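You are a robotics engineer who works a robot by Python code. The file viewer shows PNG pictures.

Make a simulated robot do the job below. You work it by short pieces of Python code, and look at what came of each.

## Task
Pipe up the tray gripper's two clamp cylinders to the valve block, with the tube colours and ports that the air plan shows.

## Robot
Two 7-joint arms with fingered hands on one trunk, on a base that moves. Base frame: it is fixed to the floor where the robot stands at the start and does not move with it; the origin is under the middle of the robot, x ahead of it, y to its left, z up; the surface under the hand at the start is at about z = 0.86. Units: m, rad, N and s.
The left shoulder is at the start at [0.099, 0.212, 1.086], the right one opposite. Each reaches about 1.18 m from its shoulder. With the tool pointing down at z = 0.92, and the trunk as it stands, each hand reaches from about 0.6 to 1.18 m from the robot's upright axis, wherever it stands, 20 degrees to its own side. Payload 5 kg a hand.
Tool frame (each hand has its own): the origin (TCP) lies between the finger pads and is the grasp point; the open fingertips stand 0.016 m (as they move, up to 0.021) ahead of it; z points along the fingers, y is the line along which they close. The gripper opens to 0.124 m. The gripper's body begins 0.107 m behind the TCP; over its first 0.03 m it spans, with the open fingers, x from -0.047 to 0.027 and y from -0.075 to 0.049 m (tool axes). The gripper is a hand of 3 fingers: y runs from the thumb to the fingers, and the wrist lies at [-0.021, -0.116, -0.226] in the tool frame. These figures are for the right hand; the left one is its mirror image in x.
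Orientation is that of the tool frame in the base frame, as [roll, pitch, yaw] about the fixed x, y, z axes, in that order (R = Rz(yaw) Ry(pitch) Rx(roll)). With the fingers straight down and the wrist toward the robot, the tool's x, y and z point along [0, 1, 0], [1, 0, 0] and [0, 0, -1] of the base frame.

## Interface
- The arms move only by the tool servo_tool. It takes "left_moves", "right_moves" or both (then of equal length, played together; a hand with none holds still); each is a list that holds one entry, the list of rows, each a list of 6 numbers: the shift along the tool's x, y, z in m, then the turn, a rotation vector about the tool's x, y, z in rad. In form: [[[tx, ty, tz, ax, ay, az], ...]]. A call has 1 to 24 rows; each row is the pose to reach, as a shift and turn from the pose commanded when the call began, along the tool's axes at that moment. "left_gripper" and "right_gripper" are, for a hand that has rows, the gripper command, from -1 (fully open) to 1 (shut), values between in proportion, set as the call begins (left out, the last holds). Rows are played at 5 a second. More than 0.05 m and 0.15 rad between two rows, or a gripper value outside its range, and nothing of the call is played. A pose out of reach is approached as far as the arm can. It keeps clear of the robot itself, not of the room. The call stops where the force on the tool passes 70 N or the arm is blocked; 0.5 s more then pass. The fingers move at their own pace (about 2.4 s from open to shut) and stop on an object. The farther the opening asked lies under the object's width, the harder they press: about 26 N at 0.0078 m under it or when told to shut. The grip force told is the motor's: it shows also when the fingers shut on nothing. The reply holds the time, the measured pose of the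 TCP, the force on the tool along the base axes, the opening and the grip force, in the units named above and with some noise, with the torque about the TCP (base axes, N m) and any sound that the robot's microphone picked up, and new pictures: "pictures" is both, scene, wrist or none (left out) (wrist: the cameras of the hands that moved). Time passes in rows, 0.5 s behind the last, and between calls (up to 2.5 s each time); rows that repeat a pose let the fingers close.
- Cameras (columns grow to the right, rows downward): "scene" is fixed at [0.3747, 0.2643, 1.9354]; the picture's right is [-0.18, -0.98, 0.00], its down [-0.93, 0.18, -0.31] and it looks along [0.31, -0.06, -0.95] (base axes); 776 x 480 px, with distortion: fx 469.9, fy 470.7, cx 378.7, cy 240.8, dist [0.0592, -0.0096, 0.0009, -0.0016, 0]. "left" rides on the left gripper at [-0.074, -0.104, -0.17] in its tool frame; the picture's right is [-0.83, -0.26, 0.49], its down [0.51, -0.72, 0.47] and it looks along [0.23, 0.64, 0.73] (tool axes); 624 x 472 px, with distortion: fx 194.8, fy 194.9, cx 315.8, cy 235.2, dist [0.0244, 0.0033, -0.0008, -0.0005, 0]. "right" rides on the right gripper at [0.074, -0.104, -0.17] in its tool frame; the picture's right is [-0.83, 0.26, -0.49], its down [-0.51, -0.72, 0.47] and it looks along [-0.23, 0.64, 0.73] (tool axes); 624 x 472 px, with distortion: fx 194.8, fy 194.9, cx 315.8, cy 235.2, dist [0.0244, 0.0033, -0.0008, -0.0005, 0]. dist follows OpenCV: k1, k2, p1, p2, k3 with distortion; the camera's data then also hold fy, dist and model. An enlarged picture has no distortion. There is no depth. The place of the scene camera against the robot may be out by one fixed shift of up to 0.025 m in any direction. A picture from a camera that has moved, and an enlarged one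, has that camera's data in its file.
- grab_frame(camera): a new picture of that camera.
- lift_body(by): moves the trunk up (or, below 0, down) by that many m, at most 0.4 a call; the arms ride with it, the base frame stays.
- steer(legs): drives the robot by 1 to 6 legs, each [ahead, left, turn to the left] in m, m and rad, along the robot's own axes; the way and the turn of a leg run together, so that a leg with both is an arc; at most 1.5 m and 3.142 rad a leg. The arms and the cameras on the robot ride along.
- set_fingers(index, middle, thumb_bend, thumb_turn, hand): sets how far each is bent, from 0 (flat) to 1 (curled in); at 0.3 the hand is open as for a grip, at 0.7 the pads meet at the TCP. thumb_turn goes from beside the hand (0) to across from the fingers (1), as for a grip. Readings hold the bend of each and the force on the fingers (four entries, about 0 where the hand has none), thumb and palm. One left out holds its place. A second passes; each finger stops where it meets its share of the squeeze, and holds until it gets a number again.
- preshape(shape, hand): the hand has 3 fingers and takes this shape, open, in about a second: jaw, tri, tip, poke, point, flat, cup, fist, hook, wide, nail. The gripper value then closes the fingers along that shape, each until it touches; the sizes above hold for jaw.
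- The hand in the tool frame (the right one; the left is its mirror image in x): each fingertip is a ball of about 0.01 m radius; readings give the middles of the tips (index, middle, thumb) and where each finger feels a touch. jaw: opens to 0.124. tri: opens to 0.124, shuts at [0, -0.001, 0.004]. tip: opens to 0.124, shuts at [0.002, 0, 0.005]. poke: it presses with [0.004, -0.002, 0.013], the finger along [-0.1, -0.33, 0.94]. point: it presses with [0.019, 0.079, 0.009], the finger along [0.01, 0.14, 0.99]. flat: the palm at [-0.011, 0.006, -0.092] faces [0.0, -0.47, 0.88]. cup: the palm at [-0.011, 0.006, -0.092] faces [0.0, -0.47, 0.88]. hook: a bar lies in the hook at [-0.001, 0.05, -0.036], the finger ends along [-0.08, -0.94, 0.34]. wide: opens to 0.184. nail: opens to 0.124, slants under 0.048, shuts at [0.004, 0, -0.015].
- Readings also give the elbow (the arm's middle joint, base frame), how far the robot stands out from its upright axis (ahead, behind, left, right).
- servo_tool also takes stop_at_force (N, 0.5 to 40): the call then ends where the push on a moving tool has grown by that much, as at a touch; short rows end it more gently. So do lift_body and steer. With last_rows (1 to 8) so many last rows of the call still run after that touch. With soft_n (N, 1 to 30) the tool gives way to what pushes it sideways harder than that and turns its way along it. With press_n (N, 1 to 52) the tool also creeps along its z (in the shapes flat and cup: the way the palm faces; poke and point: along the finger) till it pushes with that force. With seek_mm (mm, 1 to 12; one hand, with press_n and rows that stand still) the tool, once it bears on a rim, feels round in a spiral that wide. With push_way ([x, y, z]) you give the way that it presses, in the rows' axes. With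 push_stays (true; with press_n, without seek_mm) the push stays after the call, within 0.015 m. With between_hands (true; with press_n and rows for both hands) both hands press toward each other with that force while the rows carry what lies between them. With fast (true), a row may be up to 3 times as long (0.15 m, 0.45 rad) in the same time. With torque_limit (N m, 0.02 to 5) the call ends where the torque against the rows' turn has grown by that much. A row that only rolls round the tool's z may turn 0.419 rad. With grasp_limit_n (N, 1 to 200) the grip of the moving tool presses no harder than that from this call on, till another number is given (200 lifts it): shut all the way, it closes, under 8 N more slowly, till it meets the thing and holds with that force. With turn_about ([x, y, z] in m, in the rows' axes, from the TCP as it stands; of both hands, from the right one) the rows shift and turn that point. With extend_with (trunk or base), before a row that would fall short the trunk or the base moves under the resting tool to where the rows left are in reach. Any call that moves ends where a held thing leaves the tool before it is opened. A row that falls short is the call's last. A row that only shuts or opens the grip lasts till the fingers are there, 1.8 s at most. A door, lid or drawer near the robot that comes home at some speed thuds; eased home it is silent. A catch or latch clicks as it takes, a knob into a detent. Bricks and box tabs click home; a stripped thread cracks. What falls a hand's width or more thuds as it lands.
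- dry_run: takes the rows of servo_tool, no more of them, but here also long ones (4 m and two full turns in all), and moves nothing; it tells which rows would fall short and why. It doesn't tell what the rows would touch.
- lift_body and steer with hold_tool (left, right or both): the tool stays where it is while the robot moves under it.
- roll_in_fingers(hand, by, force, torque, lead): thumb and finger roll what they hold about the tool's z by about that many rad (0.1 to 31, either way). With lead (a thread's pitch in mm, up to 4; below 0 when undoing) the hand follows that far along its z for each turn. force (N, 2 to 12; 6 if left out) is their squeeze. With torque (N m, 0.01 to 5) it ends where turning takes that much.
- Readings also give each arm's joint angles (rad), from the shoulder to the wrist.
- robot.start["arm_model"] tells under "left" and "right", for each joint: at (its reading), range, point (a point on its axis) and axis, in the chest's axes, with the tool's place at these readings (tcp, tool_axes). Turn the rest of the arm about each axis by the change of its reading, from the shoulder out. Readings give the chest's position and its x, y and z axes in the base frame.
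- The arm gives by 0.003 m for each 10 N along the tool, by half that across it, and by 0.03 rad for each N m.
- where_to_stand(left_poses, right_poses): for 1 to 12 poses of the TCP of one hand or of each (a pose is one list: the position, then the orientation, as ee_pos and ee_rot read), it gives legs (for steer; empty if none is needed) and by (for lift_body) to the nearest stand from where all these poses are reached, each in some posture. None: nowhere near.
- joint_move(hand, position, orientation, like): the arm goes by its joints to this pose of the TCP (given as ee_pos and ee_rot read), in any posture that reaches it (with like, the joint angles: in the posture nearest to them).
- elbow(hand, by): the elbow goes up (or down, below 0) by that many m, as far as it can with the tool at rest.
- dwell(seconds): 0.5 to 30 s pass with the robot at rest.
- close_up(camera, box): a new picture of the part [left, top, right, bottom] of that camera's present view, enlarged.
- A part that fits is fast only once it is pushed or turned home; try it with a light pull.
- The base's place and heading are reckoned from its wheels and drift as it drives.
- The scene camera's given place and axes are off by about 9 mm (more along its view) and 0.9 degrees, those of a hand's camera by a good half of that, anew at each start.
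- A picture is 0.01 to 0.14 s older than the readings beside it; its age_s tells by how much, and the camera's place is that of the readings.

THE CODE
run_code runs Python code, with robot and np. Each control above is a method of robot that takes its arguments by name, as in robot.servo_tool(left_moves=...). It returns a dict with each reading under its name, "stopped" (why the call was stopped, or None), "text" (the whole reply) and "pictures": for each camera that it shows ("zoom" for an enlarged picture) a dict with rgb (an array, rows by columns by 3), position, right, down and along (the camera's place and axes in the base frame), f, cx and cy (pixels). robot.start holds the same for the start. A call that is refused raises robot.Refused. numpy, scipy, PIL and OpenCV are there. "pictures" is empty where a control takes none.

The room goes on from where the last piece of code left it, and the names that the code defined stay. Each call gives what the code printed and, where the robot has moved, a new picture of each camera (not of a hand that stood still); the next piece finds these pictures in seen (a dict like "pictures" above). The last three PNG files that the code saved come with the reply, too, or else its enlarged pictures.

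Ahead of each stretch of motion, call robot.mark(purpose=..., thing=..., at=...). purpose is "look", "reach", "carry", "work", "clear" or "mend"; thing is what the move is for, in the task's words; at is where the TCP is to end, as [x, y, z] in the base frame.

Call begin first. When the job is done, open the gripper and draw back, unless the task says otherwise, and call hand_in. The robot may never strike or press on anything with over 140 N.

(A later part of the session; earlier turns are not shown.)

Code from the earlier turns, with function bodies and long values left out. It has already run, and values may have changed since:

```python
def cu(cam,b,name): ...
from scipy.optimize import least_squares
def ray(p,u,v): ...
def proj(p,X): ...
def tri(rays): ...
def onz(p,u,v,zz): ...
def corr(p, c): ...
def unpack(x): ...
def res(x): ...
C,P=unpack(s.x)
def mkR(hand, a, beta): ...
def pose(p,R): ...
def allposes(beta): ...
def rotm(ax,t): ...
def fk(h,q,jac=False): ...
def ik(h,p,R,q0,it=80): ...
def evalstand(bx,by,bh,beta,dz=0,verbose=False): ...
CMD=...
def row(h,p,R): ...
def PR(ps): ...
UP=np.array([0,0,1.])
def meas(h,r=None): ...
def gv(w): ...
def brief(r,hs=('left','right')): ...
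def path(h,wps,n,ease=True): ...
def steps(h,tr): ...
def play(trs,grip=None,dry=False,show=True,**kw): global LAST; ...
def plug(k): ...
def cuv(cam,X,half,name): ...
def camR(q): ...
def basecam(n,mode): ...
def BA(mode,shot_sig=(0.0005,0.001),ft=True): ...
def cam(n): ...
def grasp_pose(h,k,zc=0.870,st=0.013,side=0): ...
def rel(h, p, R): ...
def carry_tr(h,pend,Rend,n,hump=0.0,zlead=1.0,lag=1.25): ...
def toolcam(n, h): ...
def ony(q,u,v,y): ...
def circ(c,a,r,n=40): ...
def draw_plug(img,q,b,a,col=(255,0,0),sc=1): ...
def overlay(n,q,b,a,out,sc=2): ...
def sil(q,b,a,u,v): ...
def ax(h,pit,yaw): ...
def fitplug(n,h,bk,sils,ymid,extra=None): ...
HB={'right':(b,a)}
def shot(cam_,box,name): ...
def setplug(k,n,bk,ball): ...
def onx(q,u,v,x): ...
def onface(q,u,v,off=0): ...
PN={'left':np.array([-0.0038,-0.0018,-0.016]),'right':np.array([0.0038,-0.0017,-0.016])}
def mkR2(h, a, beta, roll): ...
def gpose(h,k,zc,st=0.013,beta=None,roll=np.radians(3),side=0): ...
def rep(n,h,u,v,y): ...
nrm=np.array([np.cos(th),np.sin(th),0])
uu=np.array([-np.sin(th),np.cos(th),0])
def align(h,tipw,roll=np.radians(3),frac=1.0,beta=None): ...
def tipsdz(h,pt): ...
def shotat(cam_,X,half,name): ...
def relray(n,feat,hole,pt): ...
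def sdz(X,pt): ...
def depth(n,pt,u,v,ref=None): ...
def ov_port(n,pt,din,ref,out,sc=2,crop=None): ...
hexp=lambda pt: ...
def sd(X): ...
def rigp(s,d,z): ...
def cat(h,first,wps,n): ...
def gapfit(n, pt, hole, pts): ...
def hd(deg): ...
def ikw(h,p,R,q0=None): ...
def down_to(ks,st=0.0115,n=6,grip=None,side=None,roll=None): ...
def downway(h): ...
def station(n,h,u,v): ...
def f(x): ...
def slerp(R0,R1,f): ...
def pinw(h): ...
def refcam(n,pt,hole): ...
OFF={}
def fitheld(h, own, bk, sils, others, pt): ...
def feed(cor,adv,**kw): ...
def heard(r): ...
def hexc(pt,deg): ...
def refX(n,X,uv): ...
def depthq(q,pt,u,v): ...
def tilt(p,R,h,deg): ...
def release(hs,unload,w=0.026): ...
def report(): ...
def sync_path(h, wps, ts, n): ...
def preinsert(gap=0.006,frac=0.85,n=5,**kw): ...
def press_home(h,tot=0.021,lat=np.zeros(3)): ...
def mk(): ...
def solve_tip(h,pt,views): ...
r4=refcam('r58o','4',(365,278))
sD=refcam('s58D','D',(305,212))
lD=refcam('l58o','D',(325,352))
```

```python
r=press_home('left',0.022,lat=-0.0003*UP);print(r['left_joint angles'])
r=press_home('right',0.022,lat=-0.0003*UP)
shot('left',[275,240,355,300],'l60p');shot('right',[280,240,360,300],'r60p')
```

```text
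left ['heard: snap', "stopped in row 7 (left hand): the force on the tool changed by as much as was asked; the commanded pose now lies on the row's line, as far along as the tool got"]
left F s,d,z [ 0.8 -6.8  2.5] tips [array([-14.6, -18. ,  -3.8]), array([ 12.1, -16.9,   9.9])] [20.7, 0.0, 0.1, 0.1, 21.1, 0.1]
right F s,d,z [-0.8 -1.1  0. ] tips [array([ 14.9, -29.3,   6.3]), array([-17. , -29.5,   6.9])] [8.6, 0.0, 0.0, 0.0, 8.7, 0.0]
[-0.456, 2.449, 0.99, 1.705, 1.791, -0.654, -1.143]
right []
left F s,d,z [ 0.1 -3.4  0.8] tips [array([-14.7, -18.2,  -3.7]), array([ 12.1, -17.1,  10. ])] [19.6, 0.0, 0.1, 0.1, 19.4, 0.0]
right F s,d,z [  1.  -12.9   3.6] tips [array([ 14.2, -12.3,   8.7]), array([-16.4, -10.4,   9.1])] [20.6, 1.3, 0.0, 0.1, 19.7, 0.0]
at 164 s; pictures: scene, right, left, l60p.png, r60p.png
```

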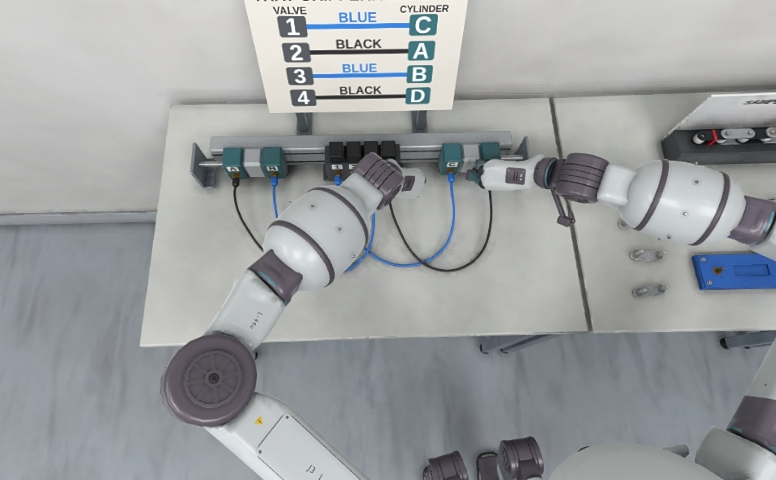

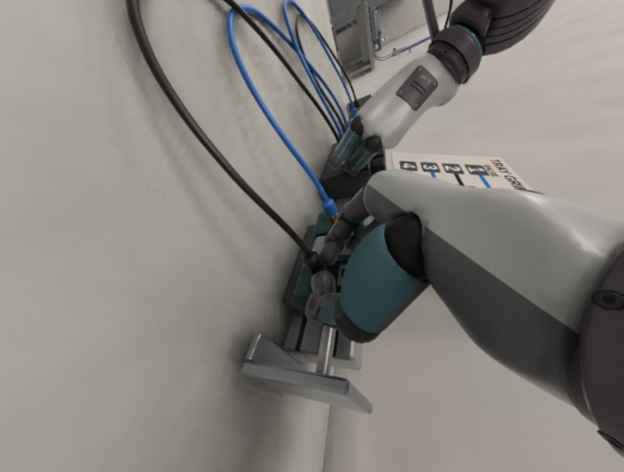

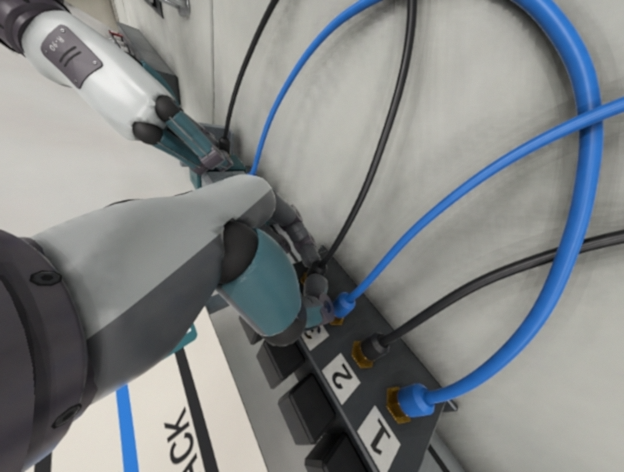

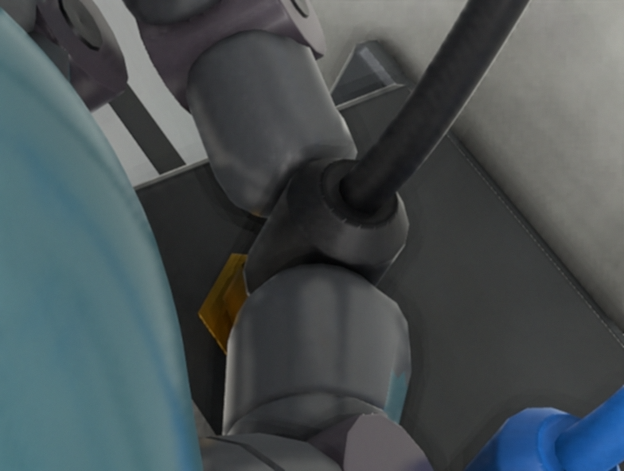

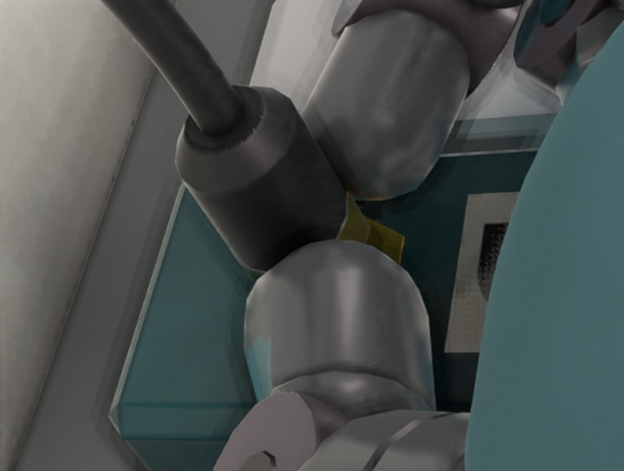

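```python
h='right';PT={'right':'D'}
robot.mark(purpose='mend',thing='black plug in cylinder port D, gripped farther back',at=list(map(float,P['D']-0.012*nrm)))
pm,Rm=meas(h);pc,Rc=CMD[h];print('cmd-meas',pc-pm)
free=np.array([-0.0005,-0.0011,-0.0005]) # meas minus cmd when last unloaded
R=mkR2(h,nrm,np.radians(41),np.radians(3));p=P['D']-0.0245*nrm+0.002*UP-R@PN[h]-free
tr=[(pc-0.005*nrm,Rc)]*3;tr=cat(h,tr,[(p,R)],3)
r=play({h:tr},grip={h:gv(0.025)},show=False);print(heard(r));report()
shot('right',[280,240,360,300],'r61p')
```

```text
cmd-meas [ 0.0048  0.0009 -0.0039]
[]
right F s,d,z [ 0.2 -0.6 -0.2] tips [array([ 22.9, -22.4,   0.4]), array([-23.9, -24.5,   2. ])] [0.1, 0.1, 0.0, 0.0, 0.1, 0.0]
at 166 s; pictures: scene, right, r61p.png
```

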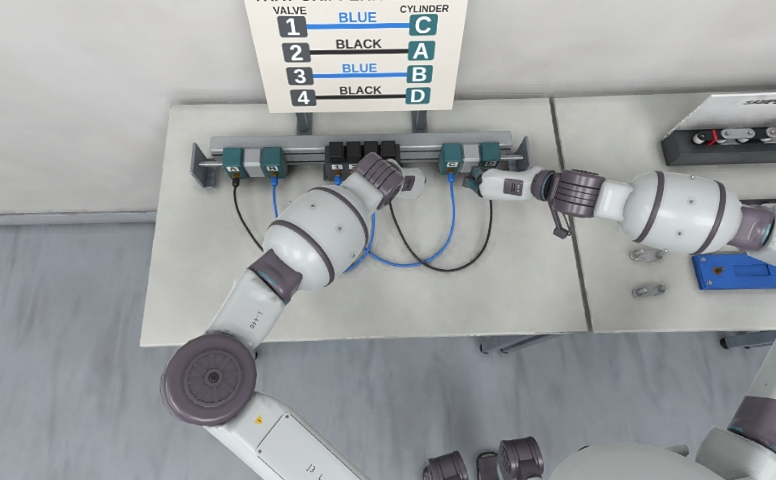

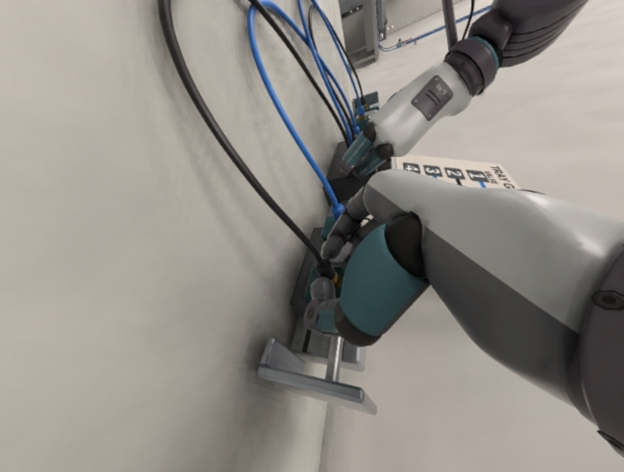

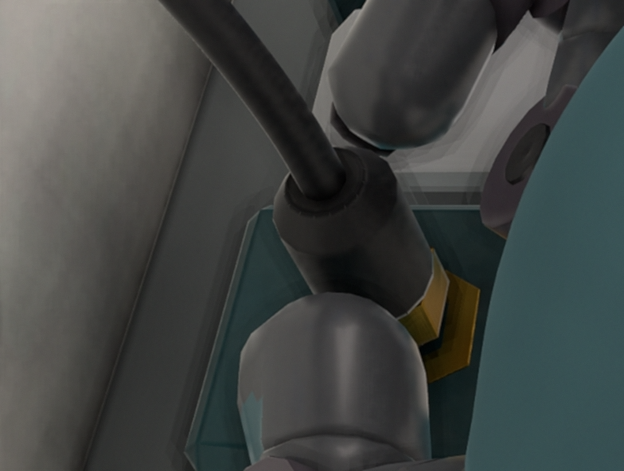

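```python
robot.mark(purpose='work',thing='black plug pressed home in cylinder port D',at=list(map(float,CMD[h][0]+0.006*nrm)))
r=play({h:[(CMD[h][0]+0.001*nrm+0.0005*uu+0.0005*UP,CMD[h][1])]*8},grip={h:1},grasp_limit_n=24,show=False);print(heard(r));report()
r=play({h:[(CMD[h][0]+nrm*d,CMD[h][1]) for d in(0.003,0.006,0.009,0.011,0.0125,0.0125,0.0125)]},stop_at_force=22,show=False);print(heard(r));report()
shot('right',[280,240,360,300],'r62p')
```

```text
[]
right F s,d,z [-0.3  0.5  0.4] tips [array([ 13.8, -27.5,  -0.3]), array([-17.3, -25. ,   2.7])] [18.0, 0.0, 0.0, 0.1, 20.4, 0.0]
['heard: snap']
right F s,d,z [ -3.9 -17.3   0.9] tips [array([ 14.4, -20.5,   0.5]), array([-17.4, -19.1,   3.4])] [21.7, 0.0, 0.0, 0.0, 27.6, 0.0]
at 170 s; pictures: scene, right, r62p.png
```

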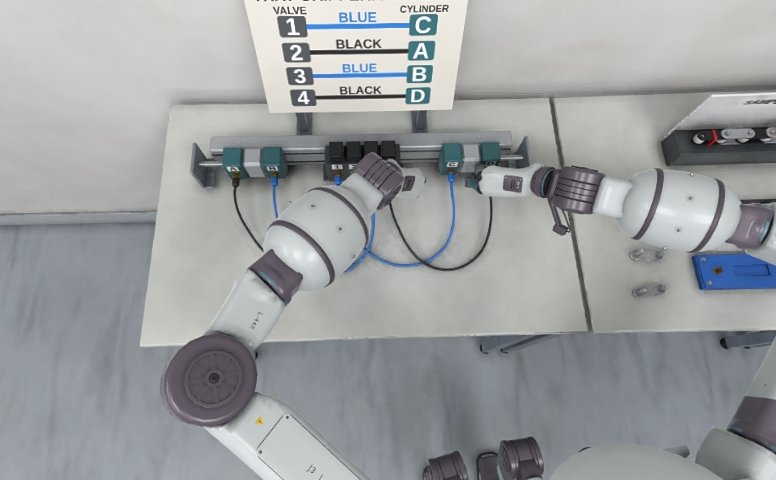

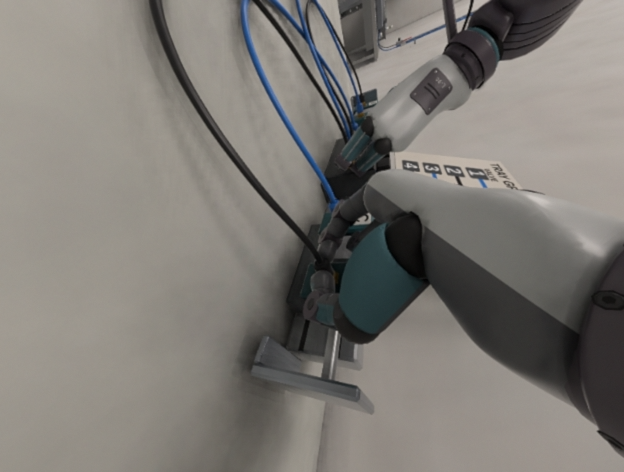

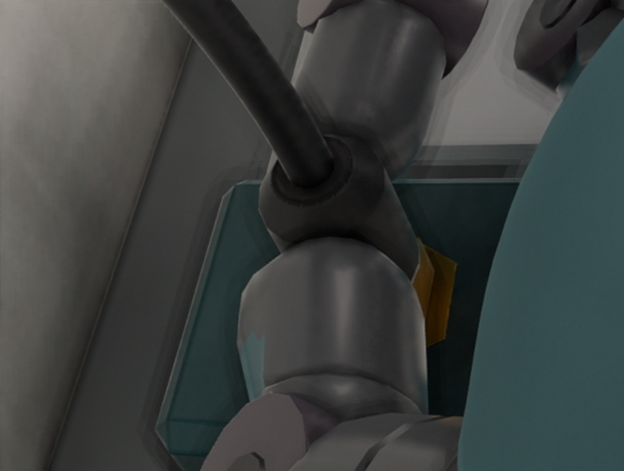

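```python
PT={'left':'4','right':'D'}
dd={'left':-0.0085*nrm,'right':-0.015*nrm}
trs={h:[(CMD[h][0]+dd[h]*f,CMD[h][1]) for f in(0.35,0.7,0.9,1,1,1)] for h in dd}
r=play(trs,show=False);print(heard(r));report()
shot('left',[275,240,355,300],'l63p');shot('right',[280,240,360,300],'r63p')
```

```text
[]
left F s,d,z [0.3 8.9 2.3] tips [array([-13.5, -20.9,  -4.1]), array([ 12.8, -18.8,  11.4])] [16.4, 0.1, 0.0, 0.1, 17.4, 0.1]
right F s,d,z [-1.4  9.4  2.6] tips [array([ 12.4, -24.2,  -1.7]), array([-16.5, -20.8,   1.6])] [17.0, 0.0, 0.0, 0.1, 19.0, 0.1]
at 171 s; pictures: scene, right, l63p.png, r63p.png
```

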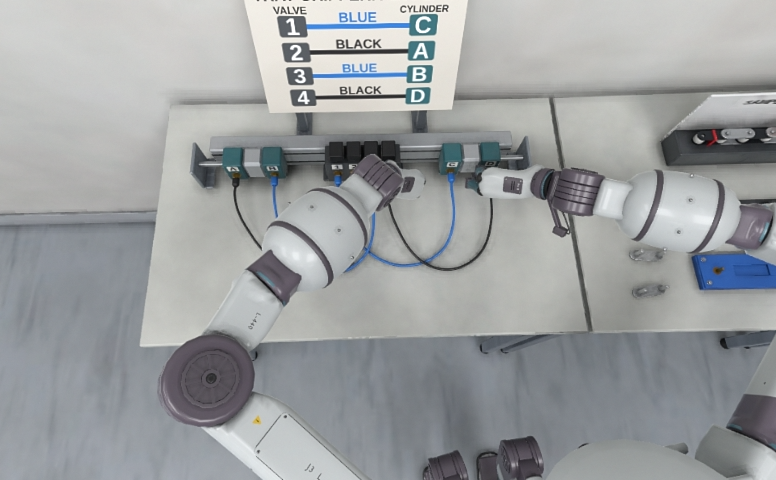

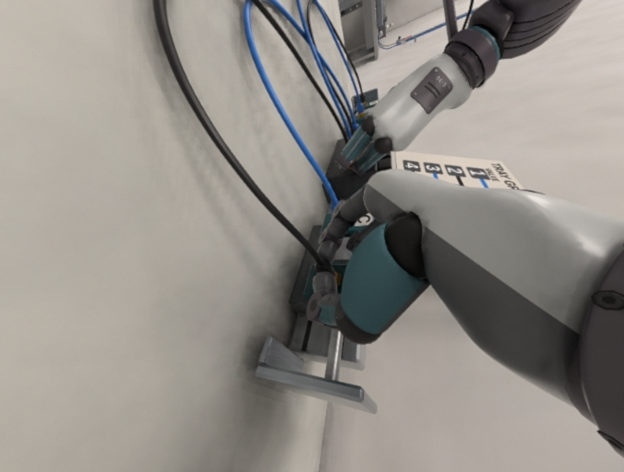

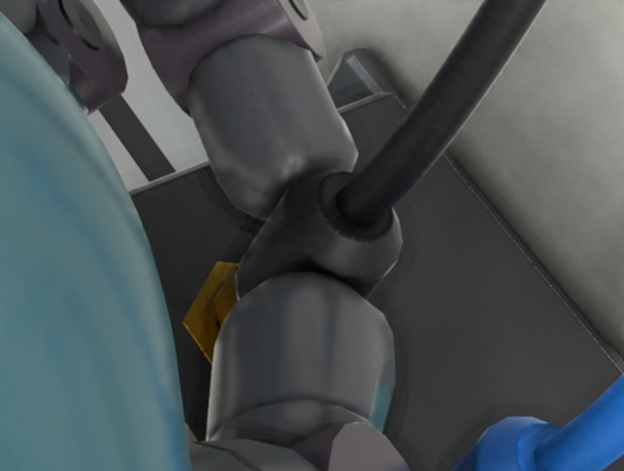

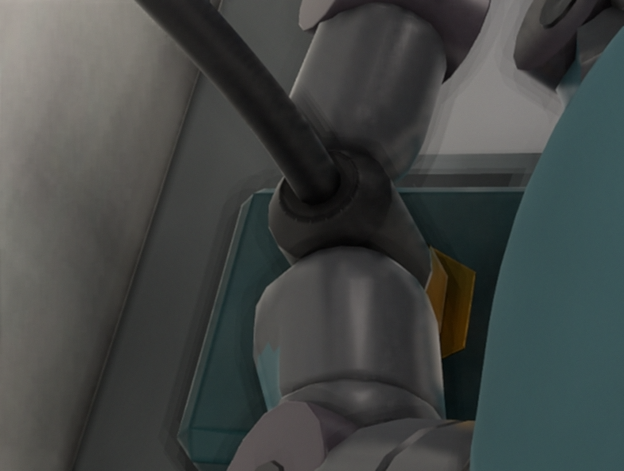

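```python
robot.mark(purpose='clear',thing='last black tube plugs in 4 and D',at=list(map(float,rigp(0.22,-0.3,1.10))))
r=release(('left','right'),{'left':0.004,'right':0.004})
if not r['stopped']:
    trs={}
    Rl=mkR2('left',hd(15),np.radians(30),0);Rr_=mkR2('right',hd(-35),np.radians(30),0)
    pl=rigp(0.24,-0.30,1.09);pr=rigp(-0.36,-0.24,1.09)
    trs['left']=path('left',[(CMD['left'][0]+0.07*UP-0.05*nrm+0.03*uu,slerp(CMD['left'][1],Rl,0.25)),(pl,Rl)],14)
    trs['right']=path('right',[(CMD['right'][0]+0.07*UP-0.05*nrm,slerp(CMD['right'][1],Rr_,0.25)),(pr,Rr_)],14)
    rr=play(trs,dry=True)
    if 'every row is in reach' in rr['text']:
        r=play({h:t[:4] for h,t in trs.items()},show=False) if False else None
        r=play(trs,grip={'left':-1,'right':-1})
        shot('scene',[320,158,406,192],'sfV');shot('scene',[214,158,300,192],'sfAB');shot('scene',[428,154,514,188],'sfCD')
```

```text
release []
{'left': array([0.04 , 0.052]), 'right': array([0.024, 0.048])}
every row is in reach
left fingertips at the last pose, as now bent (base frame): [[0.629, 0.461, 1.099], [0.617, 0.486, 1.146], [0.618, 0.507, 1.102]]
right fingertips at the last pose, as now bent (base frame): [[0.594, -0.09, 1.1], [0.573, -0.109, 1.145], [0.568, -0.129, 1.103]]
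t 177.6 stopped: None
  left [0.6346, 0.487, 1.0889] [3.14, -0.524, 0.259] F [-0.8, -0.3, -0.2] T [0.01, 0.01, -0.02] w 0.1214 gf 0.0 ff [0.0, 0.0, 0.1, 0.1, 0.0, 0.0] tips [-0.0012, 0.0711, 0.0025] [0.0004, -0.0725, 0.0019]
    vs cmd [ 0.0033  0.0012 -0.0011] [-0.0012 -0.0007 -0.0036] q [0.066, 1.576, 1.044, 1.911, 2.004, -1.248, -1.091]
  right [0.5893, -0.1145, 1.0898] [-3.135, 0.526, 2.528] F [0.2, 0.1, -0.4] T [-0.02, 0.0, -0.05] w 0.1169 gf 0.1 ff [0.0, 0.0, 0.1, 0.0, 0.0, 0.0] tips [0.0002, 0.0705, 0.0021] [0.0001, -0.072, 0.0024]
    vs cmd [-0.0012  0.0013 -0.0002] [-0.006   0.0013 -0.006 ] q [2.655, 0.958, -1.449, 2.375, 1.386, -1.349, 0.367]
  > left joints allow a turn about the tool's z of: [2.443, -3.491]
  > right joints allow a turn about the tool's z of: [1.571, -2.793]
at 179 s; pictures: scene, right, left, sfV.png, sfAB.png, sfCD.png
```

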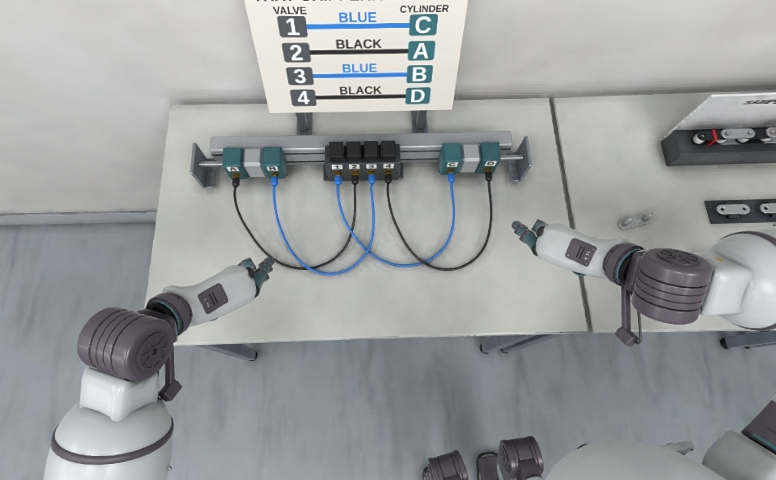

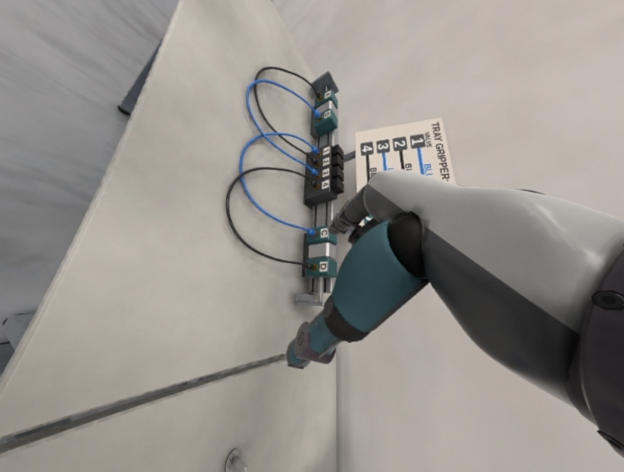

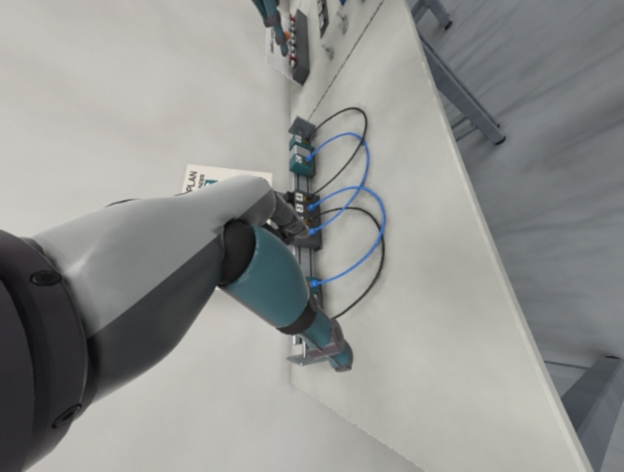

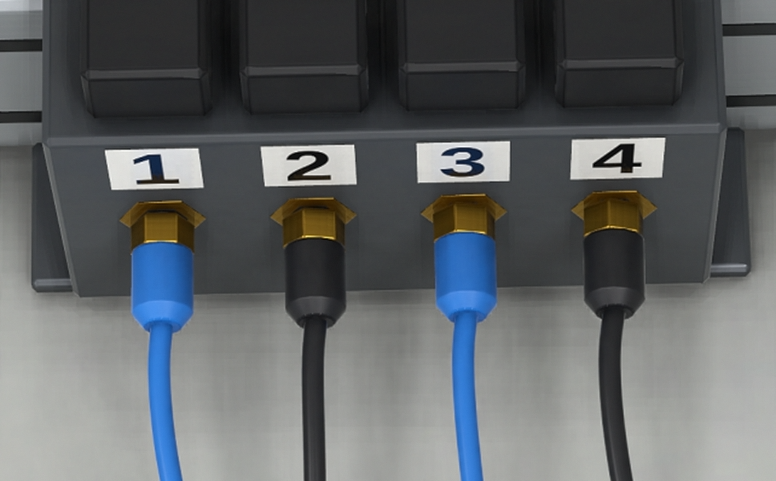

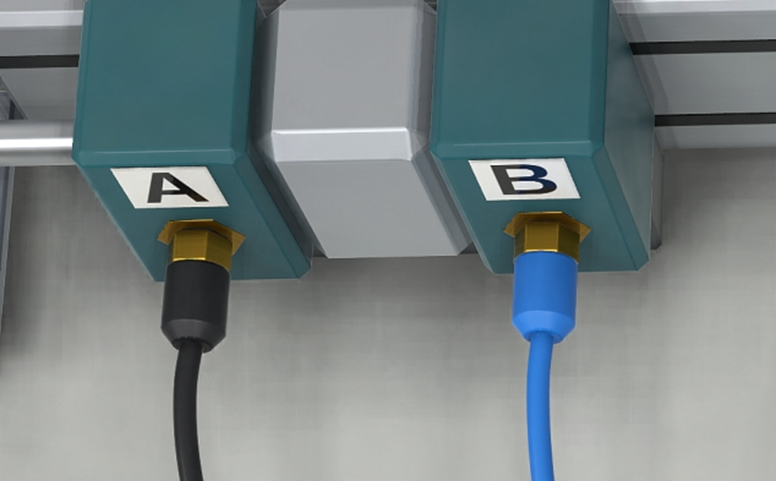

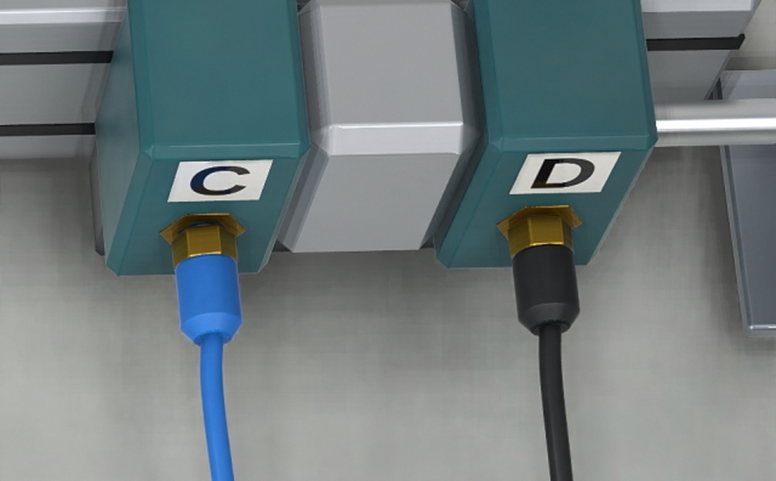

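Request:
hand_in()

```text
Handed in.
```

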